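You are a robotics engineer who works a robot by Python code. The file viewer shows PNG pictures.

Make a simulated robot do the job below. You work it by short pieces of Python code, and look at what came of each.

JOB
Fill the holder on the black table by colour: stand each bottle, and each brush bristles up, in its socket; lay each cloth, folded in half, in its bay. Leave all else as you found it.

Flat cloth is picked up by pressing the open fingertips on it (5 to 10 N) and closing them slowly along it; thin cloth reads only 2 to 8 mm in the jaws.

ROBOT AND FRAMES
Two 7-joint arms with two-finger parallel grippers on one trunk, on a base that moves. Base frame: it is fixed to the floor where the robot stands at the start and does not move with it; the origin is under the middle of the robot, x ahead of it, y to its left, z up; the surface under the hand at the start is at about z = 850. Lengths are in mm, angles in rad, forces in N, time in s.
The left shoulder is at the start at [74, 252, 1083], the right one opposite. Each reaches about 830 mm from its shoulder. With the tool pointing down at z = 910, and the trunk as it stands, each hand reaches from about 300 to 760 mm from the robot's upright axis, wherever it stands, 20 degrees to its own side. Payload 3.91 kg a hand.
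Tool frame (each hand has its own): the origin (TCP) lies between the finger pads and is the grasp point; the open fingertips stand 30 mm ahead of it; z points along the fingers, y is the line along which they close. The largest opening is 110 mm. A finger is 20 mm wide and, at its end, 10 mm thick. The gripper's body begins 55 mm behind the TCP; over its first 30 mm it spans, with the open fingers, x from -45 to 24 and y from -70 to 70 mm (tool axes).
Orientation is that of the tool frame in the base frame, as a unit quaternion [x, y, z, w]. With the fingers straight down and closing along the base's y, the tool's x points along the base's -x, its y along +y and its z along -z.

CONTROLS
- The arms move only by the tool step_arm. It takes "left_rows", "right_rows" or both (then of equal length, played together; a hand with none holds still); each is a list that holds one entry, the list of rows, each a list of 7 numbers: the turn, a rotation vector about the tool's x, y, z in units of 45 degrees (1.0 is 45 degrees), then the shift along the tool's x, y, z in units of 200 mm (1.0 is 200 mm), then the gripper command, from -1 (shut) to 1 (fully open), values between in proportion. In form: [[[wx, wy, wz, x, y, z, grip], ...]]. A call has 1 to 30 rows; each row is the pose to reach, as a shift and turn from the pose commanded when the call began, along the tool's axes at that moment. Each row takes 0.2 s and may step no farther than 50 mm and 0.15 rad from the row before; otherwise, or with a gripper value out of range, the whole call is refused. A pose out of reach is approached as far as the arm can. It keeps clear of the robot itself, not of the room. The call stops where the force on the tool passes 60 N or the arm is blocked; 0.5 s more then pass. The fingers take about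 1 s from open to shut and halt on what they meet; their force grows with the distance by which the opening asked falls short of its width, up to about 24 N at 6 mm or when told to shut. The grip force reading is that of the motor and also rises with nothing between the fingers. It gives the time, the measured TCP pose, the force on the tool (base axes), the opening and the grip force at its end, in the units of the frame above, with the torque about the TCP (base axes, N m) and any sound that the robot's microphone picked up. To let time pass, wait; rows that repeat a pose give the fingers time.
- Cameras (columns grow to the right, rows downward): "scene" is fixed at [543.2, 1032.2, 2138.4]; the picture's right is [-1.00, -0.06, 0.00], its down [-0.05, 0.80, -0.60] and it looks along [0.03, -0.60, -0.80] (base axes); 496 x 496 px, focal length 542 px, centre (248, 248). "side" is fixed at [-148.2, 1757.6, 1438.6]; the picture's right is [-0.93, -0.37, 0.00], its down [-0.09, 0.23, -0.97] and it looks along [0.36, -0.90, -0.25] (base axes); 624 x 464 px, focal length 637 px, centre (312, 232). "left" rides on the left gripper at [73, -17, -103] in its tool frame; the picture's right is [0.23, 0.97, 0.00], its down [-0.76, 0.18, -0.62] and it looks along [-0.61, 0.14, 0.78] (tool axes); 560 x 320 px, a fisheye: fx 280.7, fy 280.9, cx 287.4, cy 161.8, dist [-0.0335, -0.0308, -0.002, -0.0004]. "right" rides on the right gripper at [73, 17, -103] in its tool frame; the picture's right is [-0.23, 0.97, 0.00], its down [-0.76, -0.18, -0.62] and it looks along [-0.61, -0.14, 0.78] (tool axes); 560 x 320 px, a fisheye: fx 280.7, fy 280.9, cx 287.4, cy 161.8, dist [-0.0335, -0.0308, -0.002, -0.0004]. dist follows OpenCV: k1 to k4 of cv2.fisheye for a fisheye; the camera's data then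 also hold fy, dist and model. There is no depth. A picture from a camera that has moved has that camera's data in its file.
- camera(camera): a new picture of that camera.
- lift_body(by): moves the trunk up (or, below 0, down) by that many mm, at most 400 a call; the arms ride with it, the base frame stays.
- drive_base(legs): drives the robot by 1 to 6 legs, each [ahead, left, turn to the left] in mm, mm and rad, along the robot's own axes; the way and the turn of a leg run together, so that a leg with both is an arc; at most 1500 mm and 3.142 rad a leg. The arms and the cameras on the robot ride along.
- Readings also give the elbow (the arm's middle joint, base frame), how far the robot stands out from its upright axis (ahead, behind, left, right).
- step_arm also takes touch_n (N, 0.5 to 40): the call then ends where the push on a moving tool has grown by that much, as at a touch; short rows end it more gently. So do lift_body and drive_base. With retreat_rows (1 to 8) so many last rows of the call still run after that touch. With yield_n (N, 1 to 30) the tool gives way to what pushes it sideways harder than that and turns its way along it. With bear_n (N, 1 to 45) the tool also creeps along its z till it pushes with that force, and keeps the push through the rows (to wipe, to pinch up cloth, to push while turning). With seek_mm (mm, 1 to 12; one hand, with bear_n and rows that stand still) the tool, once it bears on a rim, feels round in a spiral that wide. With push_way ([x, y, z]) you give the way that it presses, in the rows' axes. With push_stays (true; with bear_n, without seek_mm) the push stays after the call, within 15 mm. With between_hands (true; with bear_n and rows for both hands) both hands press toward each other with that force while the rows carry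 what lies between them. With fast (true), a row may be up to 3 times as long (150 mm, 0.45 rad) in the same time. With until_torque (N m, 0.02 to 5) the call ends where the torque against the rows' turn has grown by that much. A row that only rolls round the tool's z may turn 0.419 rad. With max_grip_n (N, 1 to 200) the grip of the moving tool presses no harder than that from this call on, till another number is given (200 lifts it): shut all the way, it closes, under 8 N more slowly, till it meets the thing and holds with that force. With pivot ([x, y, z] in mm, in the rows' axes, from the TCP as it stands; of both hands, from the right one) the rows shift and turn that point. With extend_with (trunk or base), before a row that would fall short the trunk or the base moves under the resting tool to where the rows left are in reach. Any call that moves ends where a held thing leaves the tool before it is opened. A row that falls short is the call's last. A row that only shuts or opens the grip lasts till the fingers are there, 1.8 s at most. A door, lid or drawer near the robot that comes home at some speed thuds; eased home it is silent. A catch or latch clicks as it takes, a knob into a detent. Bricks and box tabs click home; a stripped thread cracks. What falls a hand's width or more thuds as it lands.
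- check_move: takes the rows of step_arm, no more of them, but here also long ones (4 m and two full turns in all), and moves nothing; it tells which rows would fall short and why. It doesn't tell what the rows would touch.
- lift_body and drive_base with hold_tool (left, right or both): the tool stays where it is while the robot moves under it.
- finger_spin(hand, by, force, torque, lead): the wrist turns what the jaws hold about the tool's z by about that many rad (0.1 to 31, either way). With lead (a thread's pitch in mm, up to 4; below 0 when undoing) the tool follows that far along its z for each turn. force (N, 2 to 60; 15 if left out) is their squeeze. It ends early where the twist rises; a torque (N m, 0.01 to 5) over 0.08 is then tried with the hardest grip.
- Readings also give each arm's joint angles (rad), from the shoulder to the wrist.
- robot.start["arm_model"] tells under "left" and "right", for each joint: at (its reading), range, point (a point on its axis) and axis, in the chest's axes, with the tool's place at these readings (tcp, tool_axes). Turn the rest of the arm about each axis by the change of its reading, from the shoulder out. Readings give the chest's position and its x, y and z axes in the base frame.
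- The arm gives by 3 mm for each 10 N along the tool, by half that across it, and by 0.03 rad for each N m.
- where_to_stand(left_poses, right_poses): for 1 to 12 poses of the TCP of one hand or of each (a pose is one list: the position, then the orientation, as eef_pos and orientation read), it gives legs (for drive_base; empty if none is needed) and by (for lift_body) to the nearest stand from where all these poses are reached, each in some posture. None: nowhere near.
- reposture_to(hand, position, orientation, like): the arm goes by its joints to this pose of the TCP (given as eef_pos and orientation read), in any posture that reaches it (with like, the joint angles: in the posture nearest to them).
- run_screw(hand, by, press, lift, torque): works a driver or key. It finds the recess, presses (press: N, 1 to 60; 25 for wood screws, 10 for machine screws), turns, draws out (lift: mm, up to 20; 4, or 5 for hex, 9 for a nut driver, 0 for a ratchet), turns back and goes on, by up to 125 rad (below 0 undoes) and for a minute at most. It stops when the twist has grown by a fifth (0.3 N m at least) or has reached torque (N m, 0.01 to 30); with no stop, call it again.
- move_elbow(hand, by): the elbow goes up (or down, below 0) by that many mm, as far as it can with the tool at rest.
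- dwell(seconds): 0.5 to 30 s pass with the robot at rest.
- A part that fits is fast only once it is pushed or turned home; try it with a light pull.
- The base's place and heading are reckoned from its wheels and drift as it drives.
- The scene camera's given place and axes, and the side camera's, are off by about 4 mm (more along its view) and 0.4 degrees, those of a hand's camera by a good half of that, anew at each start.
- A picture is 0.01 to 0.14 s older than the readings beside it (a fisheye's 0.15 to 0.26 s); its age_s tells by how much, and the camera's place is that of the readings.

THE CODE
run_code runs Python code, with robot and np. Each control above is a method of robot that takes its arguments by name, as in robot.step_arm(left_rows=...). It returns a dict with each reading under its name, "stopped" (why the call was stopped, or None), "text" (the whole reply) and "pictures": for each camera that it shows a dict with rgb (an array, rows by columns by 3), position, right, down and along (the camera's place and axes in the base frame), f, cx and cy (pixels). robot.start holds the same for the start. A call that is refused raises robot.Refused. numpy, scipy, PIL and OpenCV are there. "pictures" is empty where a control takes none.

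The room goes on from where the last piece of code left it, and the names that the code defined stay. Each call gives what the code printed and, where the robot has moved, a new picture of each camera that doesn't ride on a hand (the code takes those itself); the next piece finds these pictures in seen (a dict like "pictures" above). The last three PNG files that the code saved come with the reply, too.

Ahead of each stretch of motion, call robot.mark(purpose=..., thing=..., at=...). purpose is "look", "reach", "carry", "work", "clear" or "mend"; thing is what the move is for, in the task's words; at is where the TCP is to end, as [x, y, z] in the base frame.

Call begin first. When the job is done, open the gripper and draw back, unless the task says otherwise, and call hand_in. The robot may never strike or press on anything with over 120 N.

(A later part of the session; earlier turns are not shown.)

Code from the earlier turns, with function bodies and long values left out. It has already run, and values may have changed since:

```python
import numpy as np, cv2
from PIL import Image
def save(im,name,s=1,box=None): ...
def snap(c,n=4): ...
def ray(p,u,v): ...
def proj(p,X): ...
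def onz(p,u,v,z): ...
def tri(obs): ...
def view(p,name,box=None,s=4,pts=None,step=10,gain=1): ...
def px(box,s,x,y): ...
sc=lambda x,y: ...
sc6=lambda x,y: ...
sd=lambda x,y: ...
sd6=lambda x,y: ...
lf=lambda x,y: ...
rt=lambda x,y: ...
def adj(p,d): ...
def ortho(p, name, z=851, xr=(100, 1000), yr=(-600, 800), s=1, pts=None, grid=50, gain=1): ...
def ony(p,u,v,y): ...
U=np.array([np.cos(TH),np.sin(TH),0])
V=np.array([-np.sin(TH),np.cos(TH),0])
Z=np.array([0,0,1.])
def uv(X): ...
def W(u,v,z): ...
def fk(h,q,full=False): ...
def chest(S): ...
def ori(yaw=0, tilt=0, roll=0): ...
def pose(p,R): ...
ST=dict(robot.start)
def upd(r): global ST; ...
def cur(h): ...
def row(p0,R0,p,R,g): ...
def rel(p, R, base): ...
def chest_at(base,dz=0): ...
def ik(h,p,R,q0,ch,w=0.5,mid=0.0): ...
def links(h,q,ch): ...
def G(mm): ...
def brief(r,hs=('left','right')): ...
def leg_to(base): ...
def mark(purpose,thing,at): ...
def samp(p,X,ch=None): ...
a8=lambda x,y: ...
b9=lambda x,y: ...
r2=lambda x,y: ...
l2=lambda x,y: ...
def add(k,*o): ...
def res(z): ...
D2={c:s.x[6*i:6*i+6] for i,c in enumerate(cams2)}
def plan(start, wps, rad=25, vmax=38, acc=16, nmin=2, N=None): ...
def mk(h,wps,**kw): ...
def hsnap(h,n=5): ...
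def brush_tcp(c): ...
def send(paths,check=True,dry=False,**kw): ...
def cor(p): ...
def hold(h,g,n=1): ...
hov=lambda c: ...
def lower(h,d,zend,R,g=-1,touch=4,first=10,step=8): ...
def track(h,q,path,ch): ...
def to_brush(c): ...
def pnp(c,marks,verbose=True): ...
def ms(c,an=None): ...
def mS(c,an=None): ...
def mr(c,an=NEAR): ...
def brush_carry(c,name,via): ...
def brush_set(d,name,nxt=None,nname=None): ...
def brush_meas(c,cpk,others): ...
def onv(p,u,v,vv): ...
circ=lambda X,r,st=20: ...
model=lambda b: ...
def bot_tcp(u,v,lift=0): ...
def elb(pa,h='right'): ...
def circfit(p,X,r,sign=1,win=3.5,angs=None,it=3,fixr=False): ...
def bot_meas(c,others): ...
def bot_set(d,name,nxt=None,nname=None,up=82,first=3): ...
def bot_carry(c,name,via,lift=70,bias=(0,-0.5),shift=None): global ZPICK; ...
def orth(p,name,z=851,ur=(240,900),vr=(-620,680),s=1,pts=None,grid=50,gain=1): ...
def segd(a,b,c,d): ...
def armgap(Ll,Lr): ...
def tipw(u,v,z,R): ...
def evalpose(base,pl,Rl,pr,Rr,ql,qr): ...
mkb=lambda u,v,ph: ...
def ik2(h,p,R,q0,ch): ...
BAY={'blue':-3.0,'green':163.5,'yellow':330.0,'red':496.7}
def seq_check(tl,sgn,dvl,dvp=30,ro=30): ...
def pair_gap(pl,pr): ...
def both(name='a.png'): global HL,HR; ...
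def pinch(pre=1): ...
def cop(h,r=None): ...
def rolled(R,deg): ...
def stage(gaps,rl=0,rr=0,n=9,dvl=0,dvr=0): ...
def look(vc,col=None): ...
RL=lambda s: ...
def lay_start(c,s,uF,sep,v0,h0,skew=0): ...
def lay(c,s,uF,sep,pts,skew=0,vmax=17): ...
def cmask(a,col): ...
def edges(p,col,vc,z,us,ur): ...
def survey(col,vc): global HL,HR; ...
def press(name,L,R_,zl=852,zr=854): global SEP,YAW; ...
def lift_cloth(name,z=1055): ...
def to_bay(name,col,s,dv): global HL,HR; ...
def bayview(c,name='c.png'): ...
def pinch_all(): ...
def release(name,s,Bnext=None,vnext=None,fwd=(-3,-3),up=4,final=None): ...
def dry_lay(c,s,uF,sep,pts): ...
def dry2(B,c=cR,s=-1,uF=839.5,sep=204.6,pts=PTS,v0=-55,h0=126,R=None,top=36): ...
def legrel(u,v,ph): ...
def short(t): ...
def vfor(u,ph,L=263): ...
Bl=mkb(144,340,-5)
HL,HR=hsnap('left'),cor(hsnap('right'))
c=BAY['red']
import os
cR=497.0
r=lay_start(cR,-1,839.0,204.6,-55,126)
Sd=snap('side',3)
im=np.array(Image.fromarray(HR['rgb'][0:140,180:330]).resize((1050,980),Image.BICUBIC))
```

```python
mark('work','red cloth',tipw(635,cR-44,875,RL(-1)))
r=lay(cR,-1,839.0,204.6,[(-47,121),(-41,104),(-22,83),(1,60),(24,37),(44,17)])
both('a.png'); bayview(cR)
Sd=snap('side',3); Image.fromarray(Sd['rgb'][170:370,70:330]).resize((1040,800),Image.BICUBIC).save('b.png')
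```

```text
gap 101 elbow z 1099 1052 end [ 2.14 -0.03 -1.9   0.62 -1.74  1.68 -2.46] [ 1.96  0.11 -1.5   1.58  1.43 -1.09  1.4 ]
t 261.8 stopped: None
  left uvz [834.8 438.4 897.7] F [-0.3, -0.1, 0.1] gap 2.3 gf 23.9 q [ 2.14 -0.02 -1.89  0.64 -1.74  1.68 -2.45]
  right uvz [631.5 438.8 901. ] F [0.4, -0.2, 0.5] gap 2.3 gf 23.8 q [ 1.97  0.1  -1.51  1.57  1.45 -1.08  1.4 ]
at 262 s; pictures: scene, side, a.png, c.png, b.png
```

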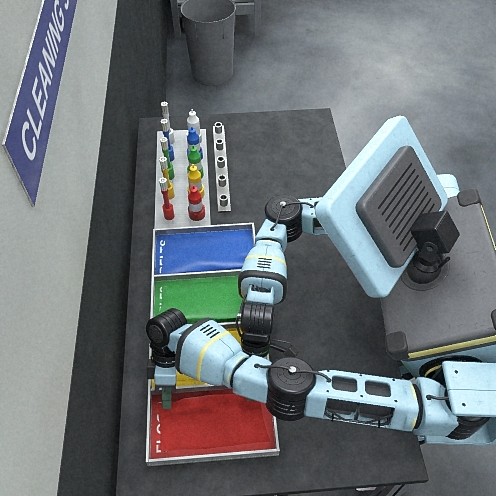

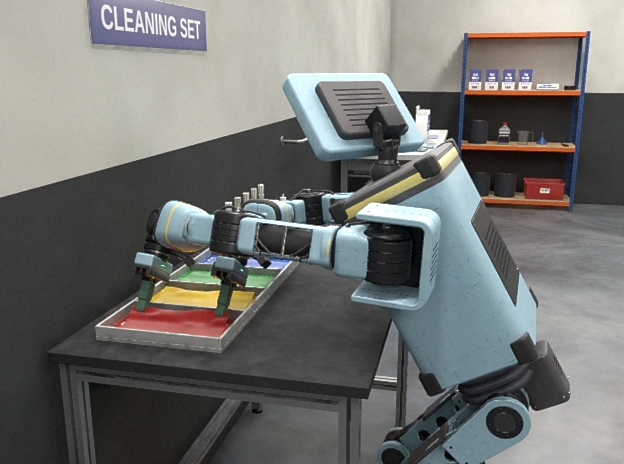

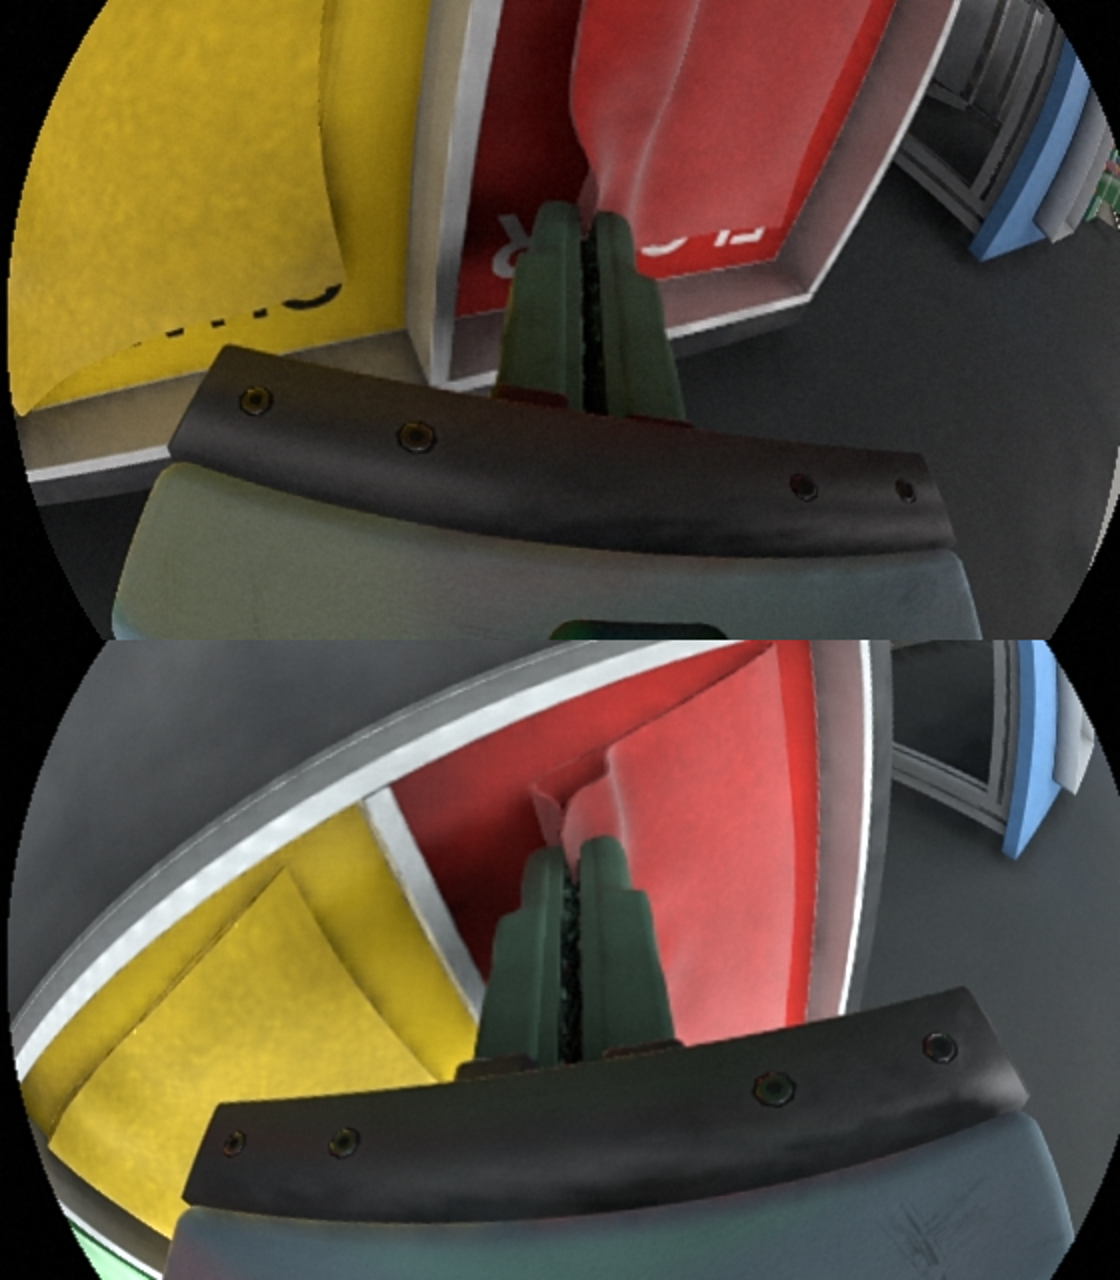

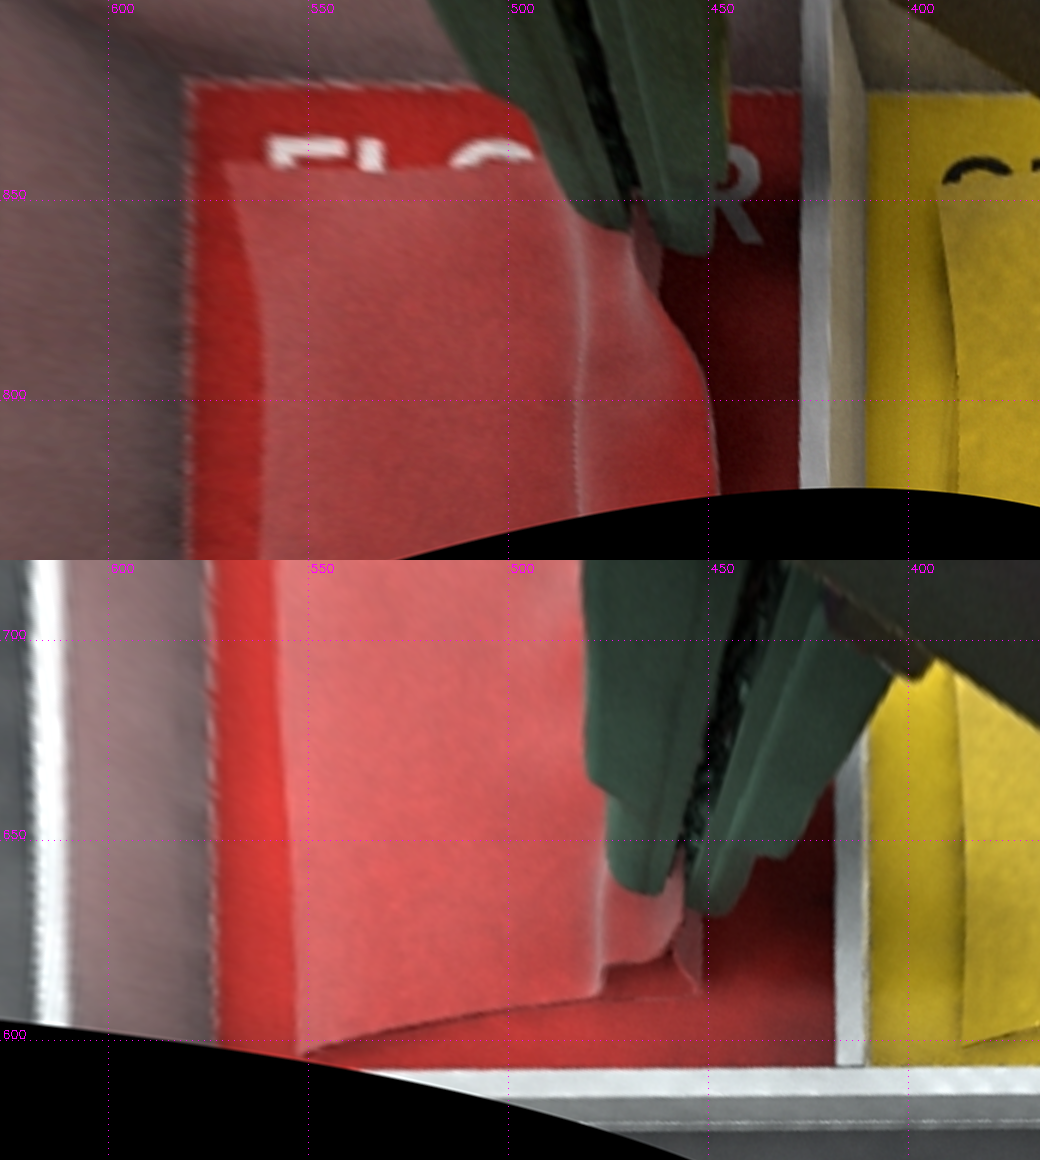

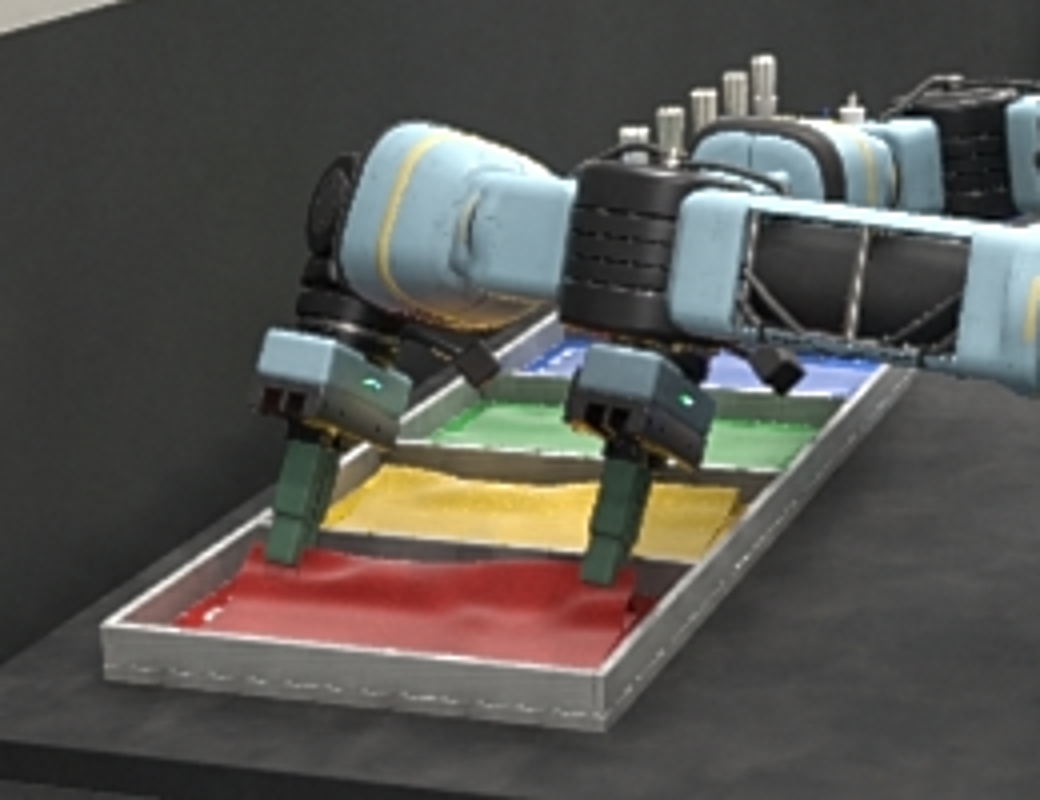

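```python
final={'left':(W(540,500,1060),ori(0,6,0),1.0),'right':(W(490,230,1060),ori(0,6,0),1.0)}
R=RL(-1); P={}
for h,b in zip(('left','right'),(6,5)):
    p_=cur(h)[0]-V*b+Z*4
    P[h]=[(p_,R,G(16)),(p_-R[:,2]*38,R,G(18),15),(p_-R[:,2]*45+Z*35-U*15,R,G(24),25),final[h]]
pl=mk('left',P['left'],vmax=34,acc=9); pr=mk('right',P['right'],vmax=34,acc=9); N=max(len(pl),len(pr))
pl=mk('left',P['left'],N=N,vmax=34,acc=9); pr=mk('right',P['right'],N=N,vmax=34,acc=9)
pair_gap(pl,pr); send({'left':pl,'right':pr},dry=True)
for a,b in zip(pl,pr): print(uv(a[0]).round(),round(a[2],2),uv(b[0]).round(),round(b[2],2))
```

```text
gap 107 elbow z 1101 1056 end [ 2.48  0.87 -1.45  2.24 -1.22  1.72 -1.64] [ 2.42  0.5  -1.36  2.18  1.91 -1.7   1.63]
16 rows every row is in reach
[835. 435. 901.] -0.84 [631. 436. 904.] -0.85
[834. 427. 912.] -0.71 [630. 429. 913.] -0.72
[831. 417. 931.] -0.67 [629. 421. 928.] -0.68
[821. 412. 959.] -0.61 [622. 414. 951.] -0.64
[799. 415. 980.] -0.47 [612. 408. 974.] -0.55
[771. 425. 989.] -0.31 [599. 392. 988.] -0.39
[742. 434. 998.] -0.15 [585. 371. 997.] -0.22
[ 713.  443. 1007.] 0.02 [ 571.  351. 1006.] -0.05
[ 684.  453. 1016.] 0.18 [ 558.  331. 1015.] 0.13
[ 656.  462. 1024.] 0.34 [ 544.  311. 1024.] 0.3
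[ 627.  472. 1033.] 0.51 [ 531.  291. 1033.] 0.48
[ 598.  481. 1042.] 0.67 [ 517.  271. 1042.] 0.65
[ 572.  490. 1050.] 0.82 [ 505.  252. 1050.] 0.81
[ 554.  496. 1056.] 0.92 [ 496.  240. 1056.] 0.92
[ 543.  499. 1059.] 0.98 [ 491.  232. 1059.] 0.98
[ 540.  500. 1060.] 1.0 [ 490.  230. 1060.] 1.0
at 262 s; pictures: scene, side
```

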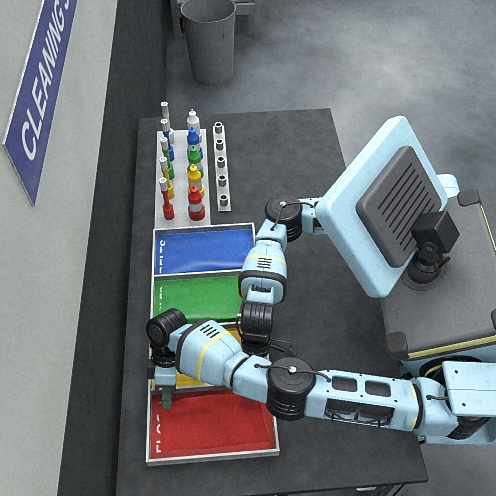

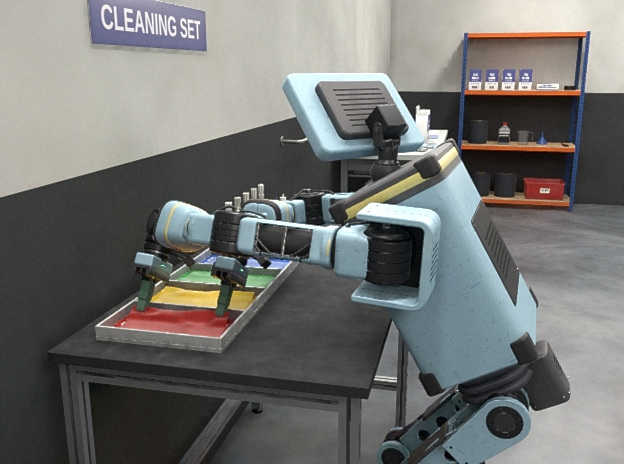

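```python
final={'left':(W(560,520,1060),ori(0,6,0),1.0),'right':(W(420,200,1060),ori(0,6,0),1.0)}
R=RL(-1); P={}
for h,b in zip(('left','right'),(6,5)):
    p_=cur(h)[0]-V*b+Z*4
    P[h]=[(p_,R,G(16)),(p_-R[:,2]*38,R,G(18),15),(p_-R[:,2]*45+Z*35-U*15,R,G(24),25),final[h]]
pl=mk('left',P['left'],vmax=34,acc=9); pr=mk('right',P['right'],vmax=34,acc=9); N=max(len(pl),len(pr))
pl=mk('left',P['left'],N=N,vmax=34,acc=9); pr=mk('right',P['right'],N=N,vmax=34,acc=9)
c=send({'left':pl,'right':pr},dry=True)
if 'every row is in reach' in c['text']:
    r=release('red cloth',-1,fwd=(6,5),up=4,final=final)
    Sc=adj(snap('scene',10),D2['scene']); orth(Sc,'b.png',z=861,ur=(560,900),vr=(-110,600),s=2)
    both('a.png')
    Sd=snap('side',4); Image.fromarray(Sd['rgb'][170:370,70:330]).resize((1040,800),Image.BICUBIC).save('c.png')
```

```text
15 rows right hand would fall short: row 12, 13, 14, 15 (row 12: the arm would meet the robot's body; short by 25.0 mm and 0.052 rad; the last pose is in reach with the trunk moved by -50.0 mm; with extend_with the robot looks for a place from which the rows are in reach)
at 262 s; pictures: scene, side
```

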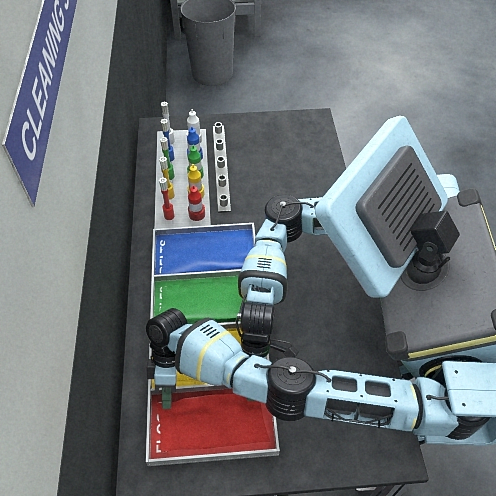

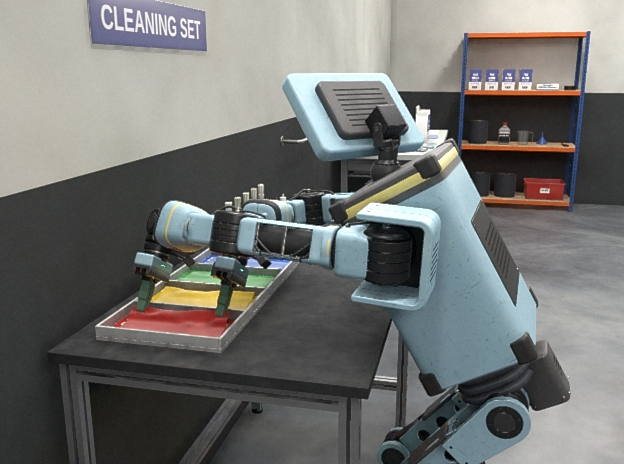

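```python
final={'left':(W(570,540,1060),ori(0,6,0),1.0),'right':(W(480,110,1060),ori(0,6,0),1.0)}
R=RL(-1); P={}
for h,b in zip(('left','right'),(6,5)):
    p_=cur(h)[0]-V*b+Z*4
    P[h]=[(p_,R,G(16)),(p_-R[:,2]*38,R,G(18),15),(p_-R[:,2]*45+Z*35-U*15,R,G(24),25),final[h]]
pl=mk('left',P['left'],vmax=34,acc=9); pr=mk('right',P['right'],vmax=34,acc=9); N=max(len(pl),len(pr))
pl=mk('left',P['left'],N=N,vmax=34,acc=9); pr=mk('right',P['right'],N=N,vmax=34,acc=9)
c=send({'left':pl,'right':pr},dry=True)
print([(uv(a[0])-uv(b[0]))[:2].round().tolist() for a,b in zip(pl,pr)])
if 'every row is in reach' in c['text']:
    r=release('red cloth',-1,fwd=(6,5),up=4,final=final)
    Sc=adj(snap('scene',10),D2['scene']); orth(Sc,'b.png',z=861,ur=(560,900),vr=(-110,600),s=2)
    both('a.png')
    Sd=snap('side',4); Image.fromarray(Sd['rgb'][170:370,70:330]).resize((1040,800),Image.BICUBIC).save('c.png')
```

```text
17 rows every row is in reach
[[203.0, -0.0], [204.0, 0.0], [204.0, 1.0], [206.0, -0.0], [205.0, 21.0], [194.0, 60.0], [182.0, 101.0], [171.0, 142.0], [159.0, 183.0], [148.0, 224.0], [136.0, 265.0], [125.0, 306.0], [113.0, 347.0], [103.0, 384.0], [95.0, 410.0], [91.0, 426.0], [90.0, 430.0]]
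t 263.0 stopped: None
  left uvz [835.4 431.5 901.9] F [-0.1, 0.1, -0.1] gap 16.4 gf 0.1 q [ 2.14 -0.06 -1.9   0.57 -1.74  1.69 -2.47]
  right uvz [631.  433.1 905. ] F [0.3, -0.1, 0.0] gap 16.4 gf 0.1 q [ 1.98  0.12 -1.51  1.59  1.45 -1.09  1.4 ]
gap 105 elbow z 1101 1059 end [ 2.48  0.97 -1.49  2.17 -1.26  1.75 -1.82] [ 2.39  0.91 -1.31  2.32  1.94 -1.77  1.38]
t 266.7 stopped: None
  left uvz [ 570.2  541.3 1059.2] F [0.0, 0.0, 0.1] gap 109.2 gf 0.2 q [ 2.57  0.98 -1.6   2.17 -1.24  1.69 -1.84]
  right uvz [ 478.3  109.6 1057.6] F [-0.1, -0.1, 0.1] gap 109.2 gf 0.1 q [ 2.39  0.92 -1.31  2.34  1.94 -1.76  1.38]
at 267 s; pictures: scene, side, b.png, a.png, c.png
```

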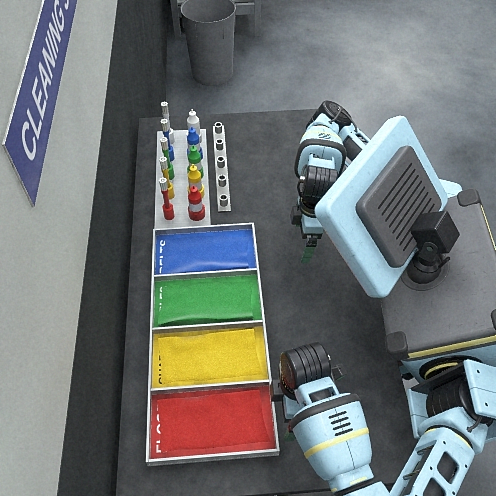

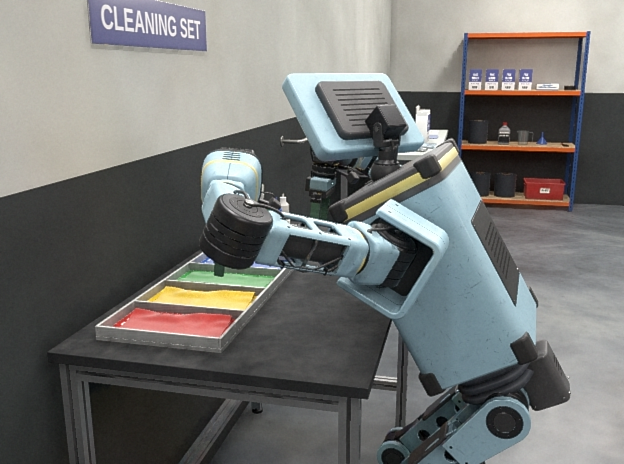

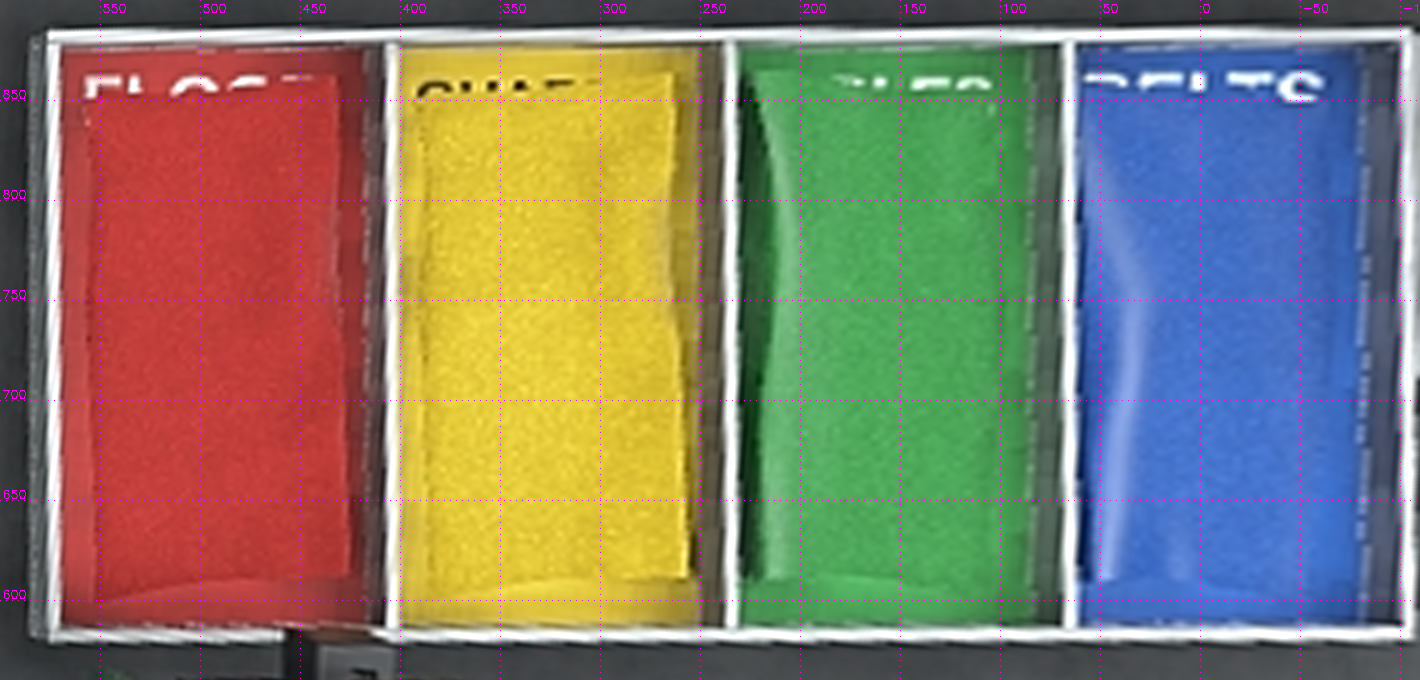

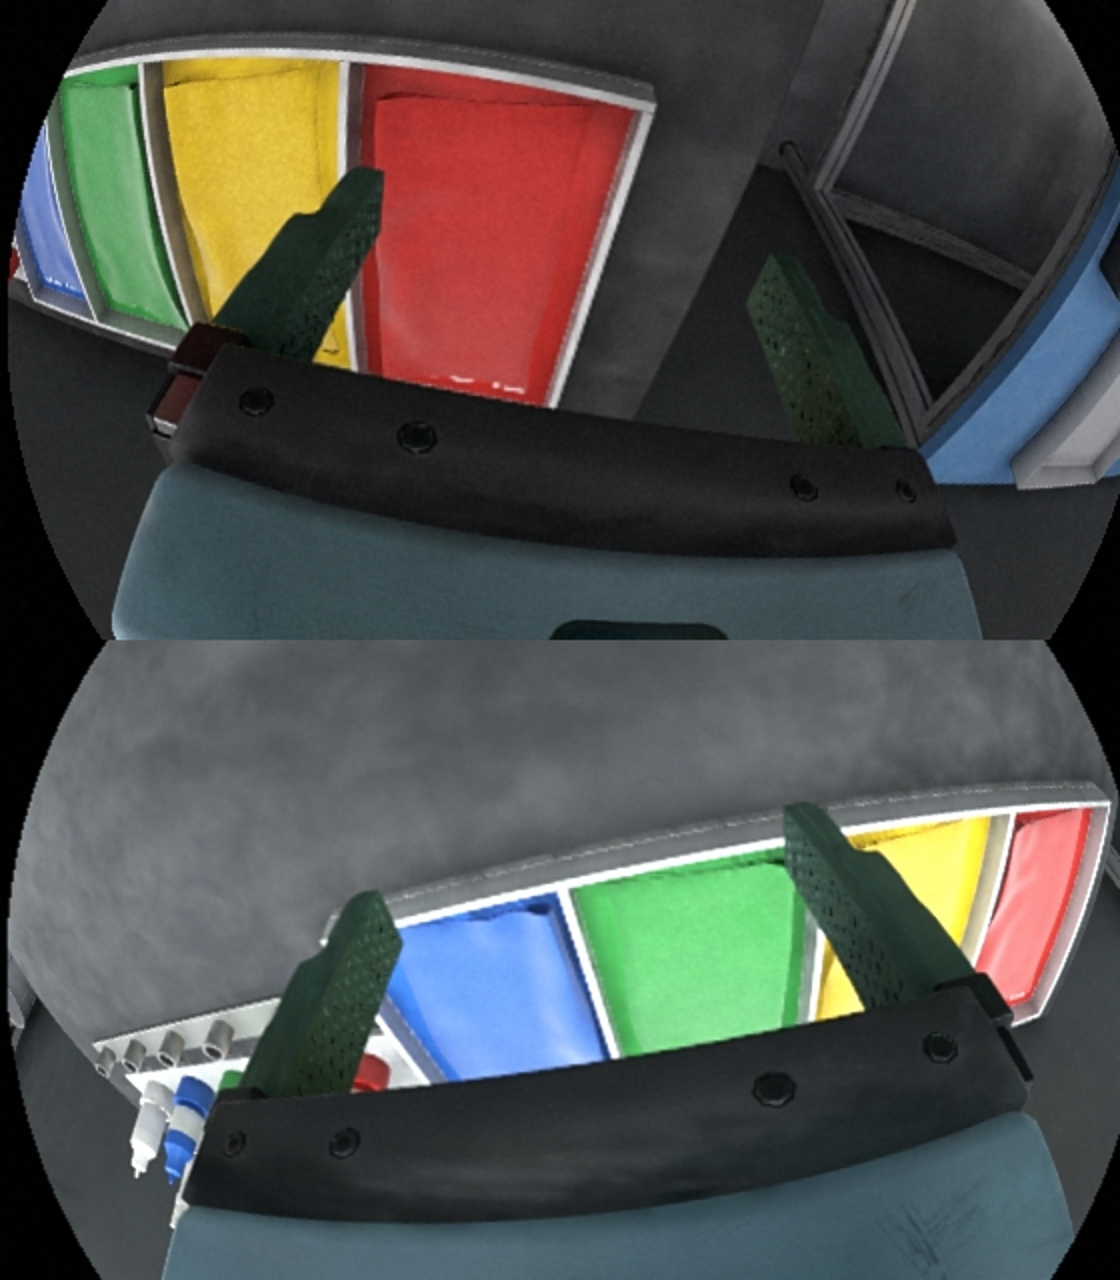

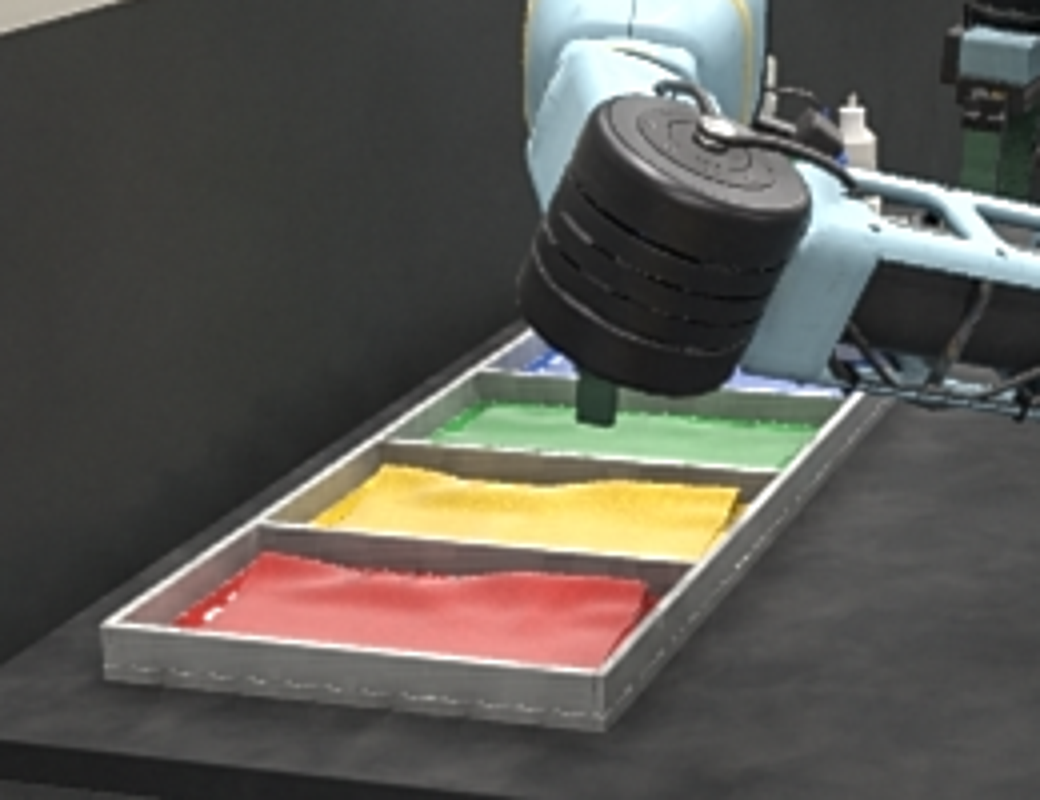

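```python
Sc=adj(snap('scene',40),D2['scene'])
def enh(raw,name,ur,vr,s,ch=None,lo=2,hi=98):
    g=raw.astype(float)
    out=[]
    for a in (g.mean(2), g[...,0]/(g[...,2]+1)):
        l,h=np.percentile(a[int(20*s):-int(20*s),int(25*s):-int(25*s)],[lo,hi]); b=np.clip((a-l)/(h-l),0,1)*255
        b=np.repeat(b[...,None],3,2).astype(np.uint8).copy()
        for x in range(600,900,50):
            r_=int((ur[1]-x)*s); b[r_:r_+1,::8]=(255,0,255); cv2.putText(b,str(x),(2,r_-2),0,.4,(255,0,255),1)
        for y in range(-100,100,50):
            c_=int((vr[1]-y)*s); b[::8,c_:c_+1]=(255,0,255); cv2.putText(b,str(y),(c_+2,12),0,.4,(255,0,255),1)
        out.append(b)
    Image.fromarray(np.hstack(out)).save(name)
ur=(575,890); vr=(-100,90)
raw=orth(Sc,None,z=861,ur=ur,vr=vr,s=3); enh(raw,'a.png',ur,vr,3)
HLn=snap('left',30); raw=orth(HLn,None,z=857,ur=ur,vr=vr,s=3); enh(raw,'b.png',ur,vr,3)
Image.fromarray(Sc['rgb'][90:240,135:255]).resize((840,1050),Image.BICUBIC).save('c.png')
```

```text
at 267 s; pictures: a.png, b.png, c.png
```

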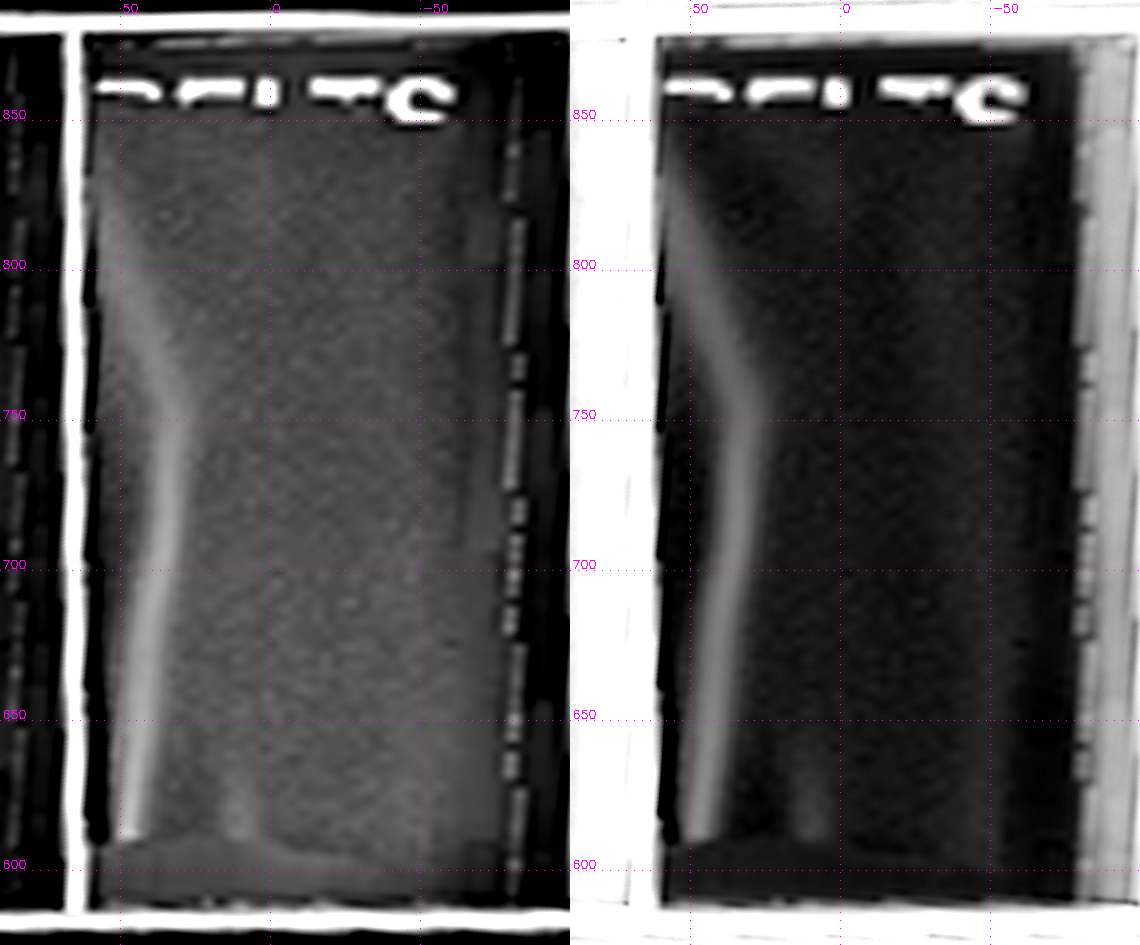

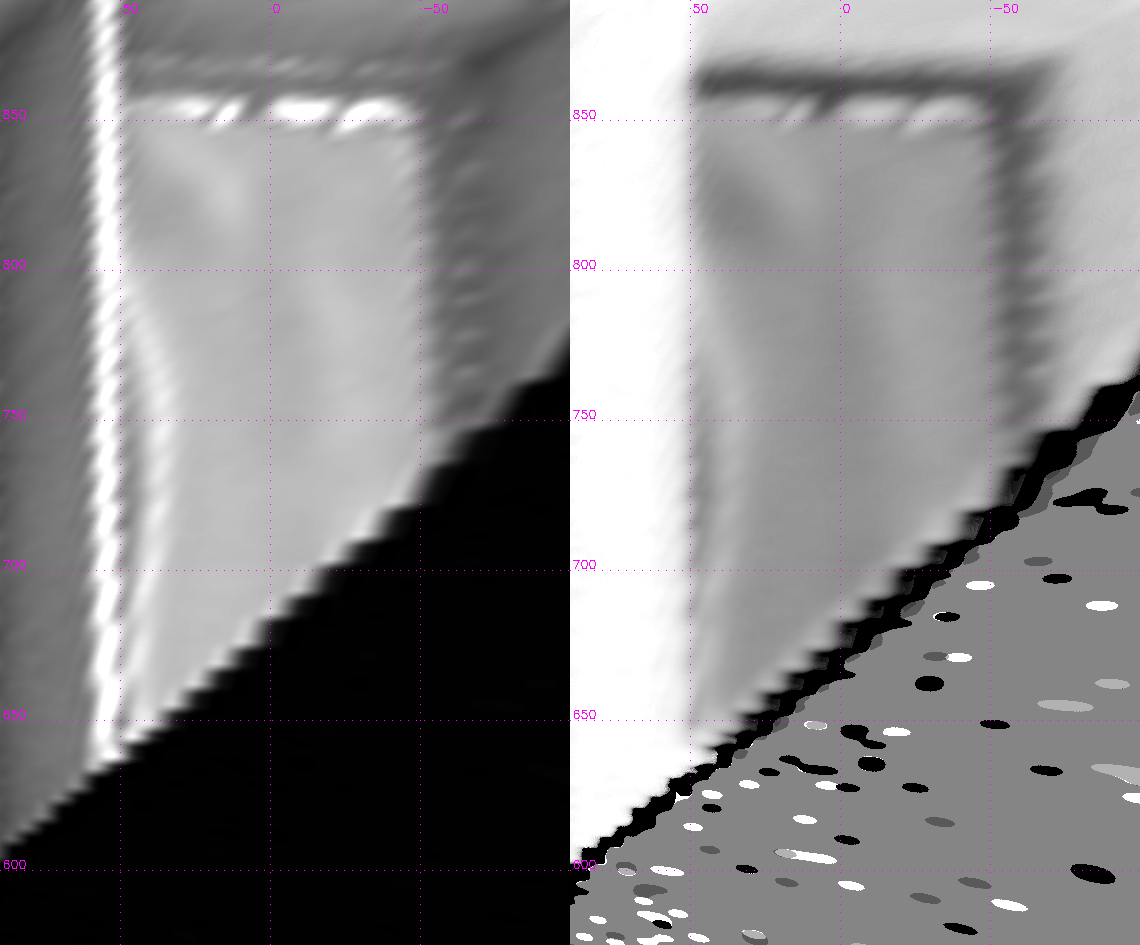

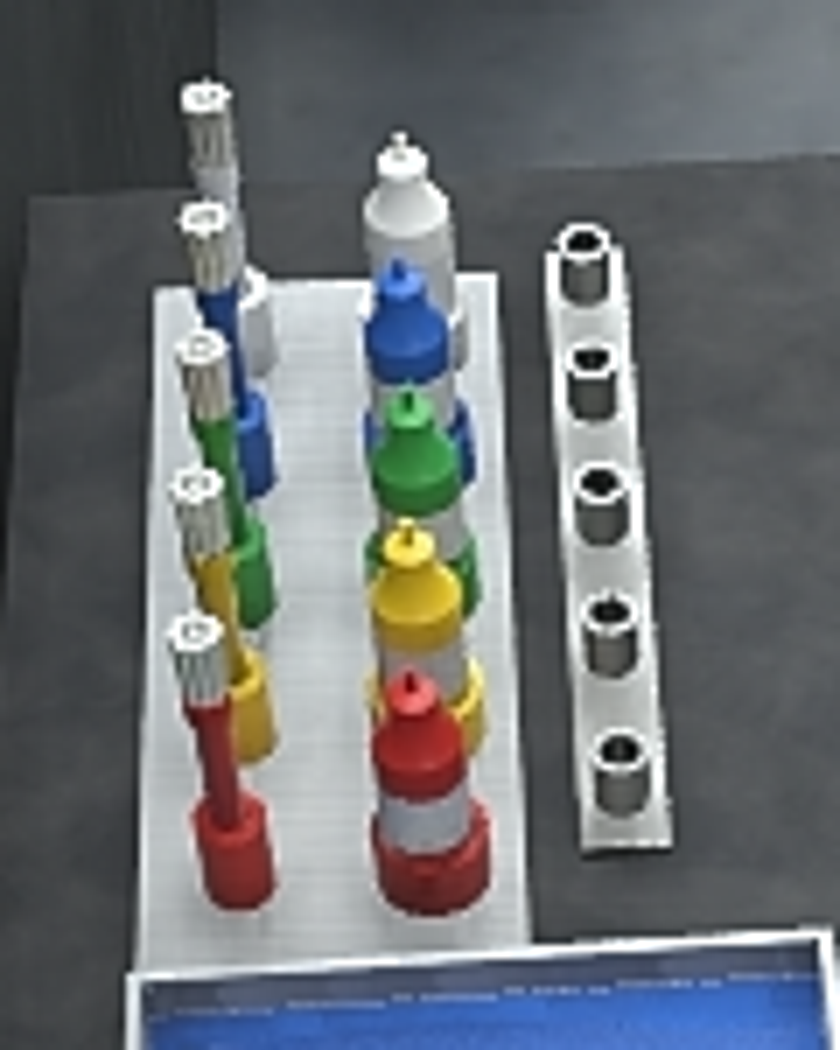

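Request:
hand_in()

```text
Handed in.
```

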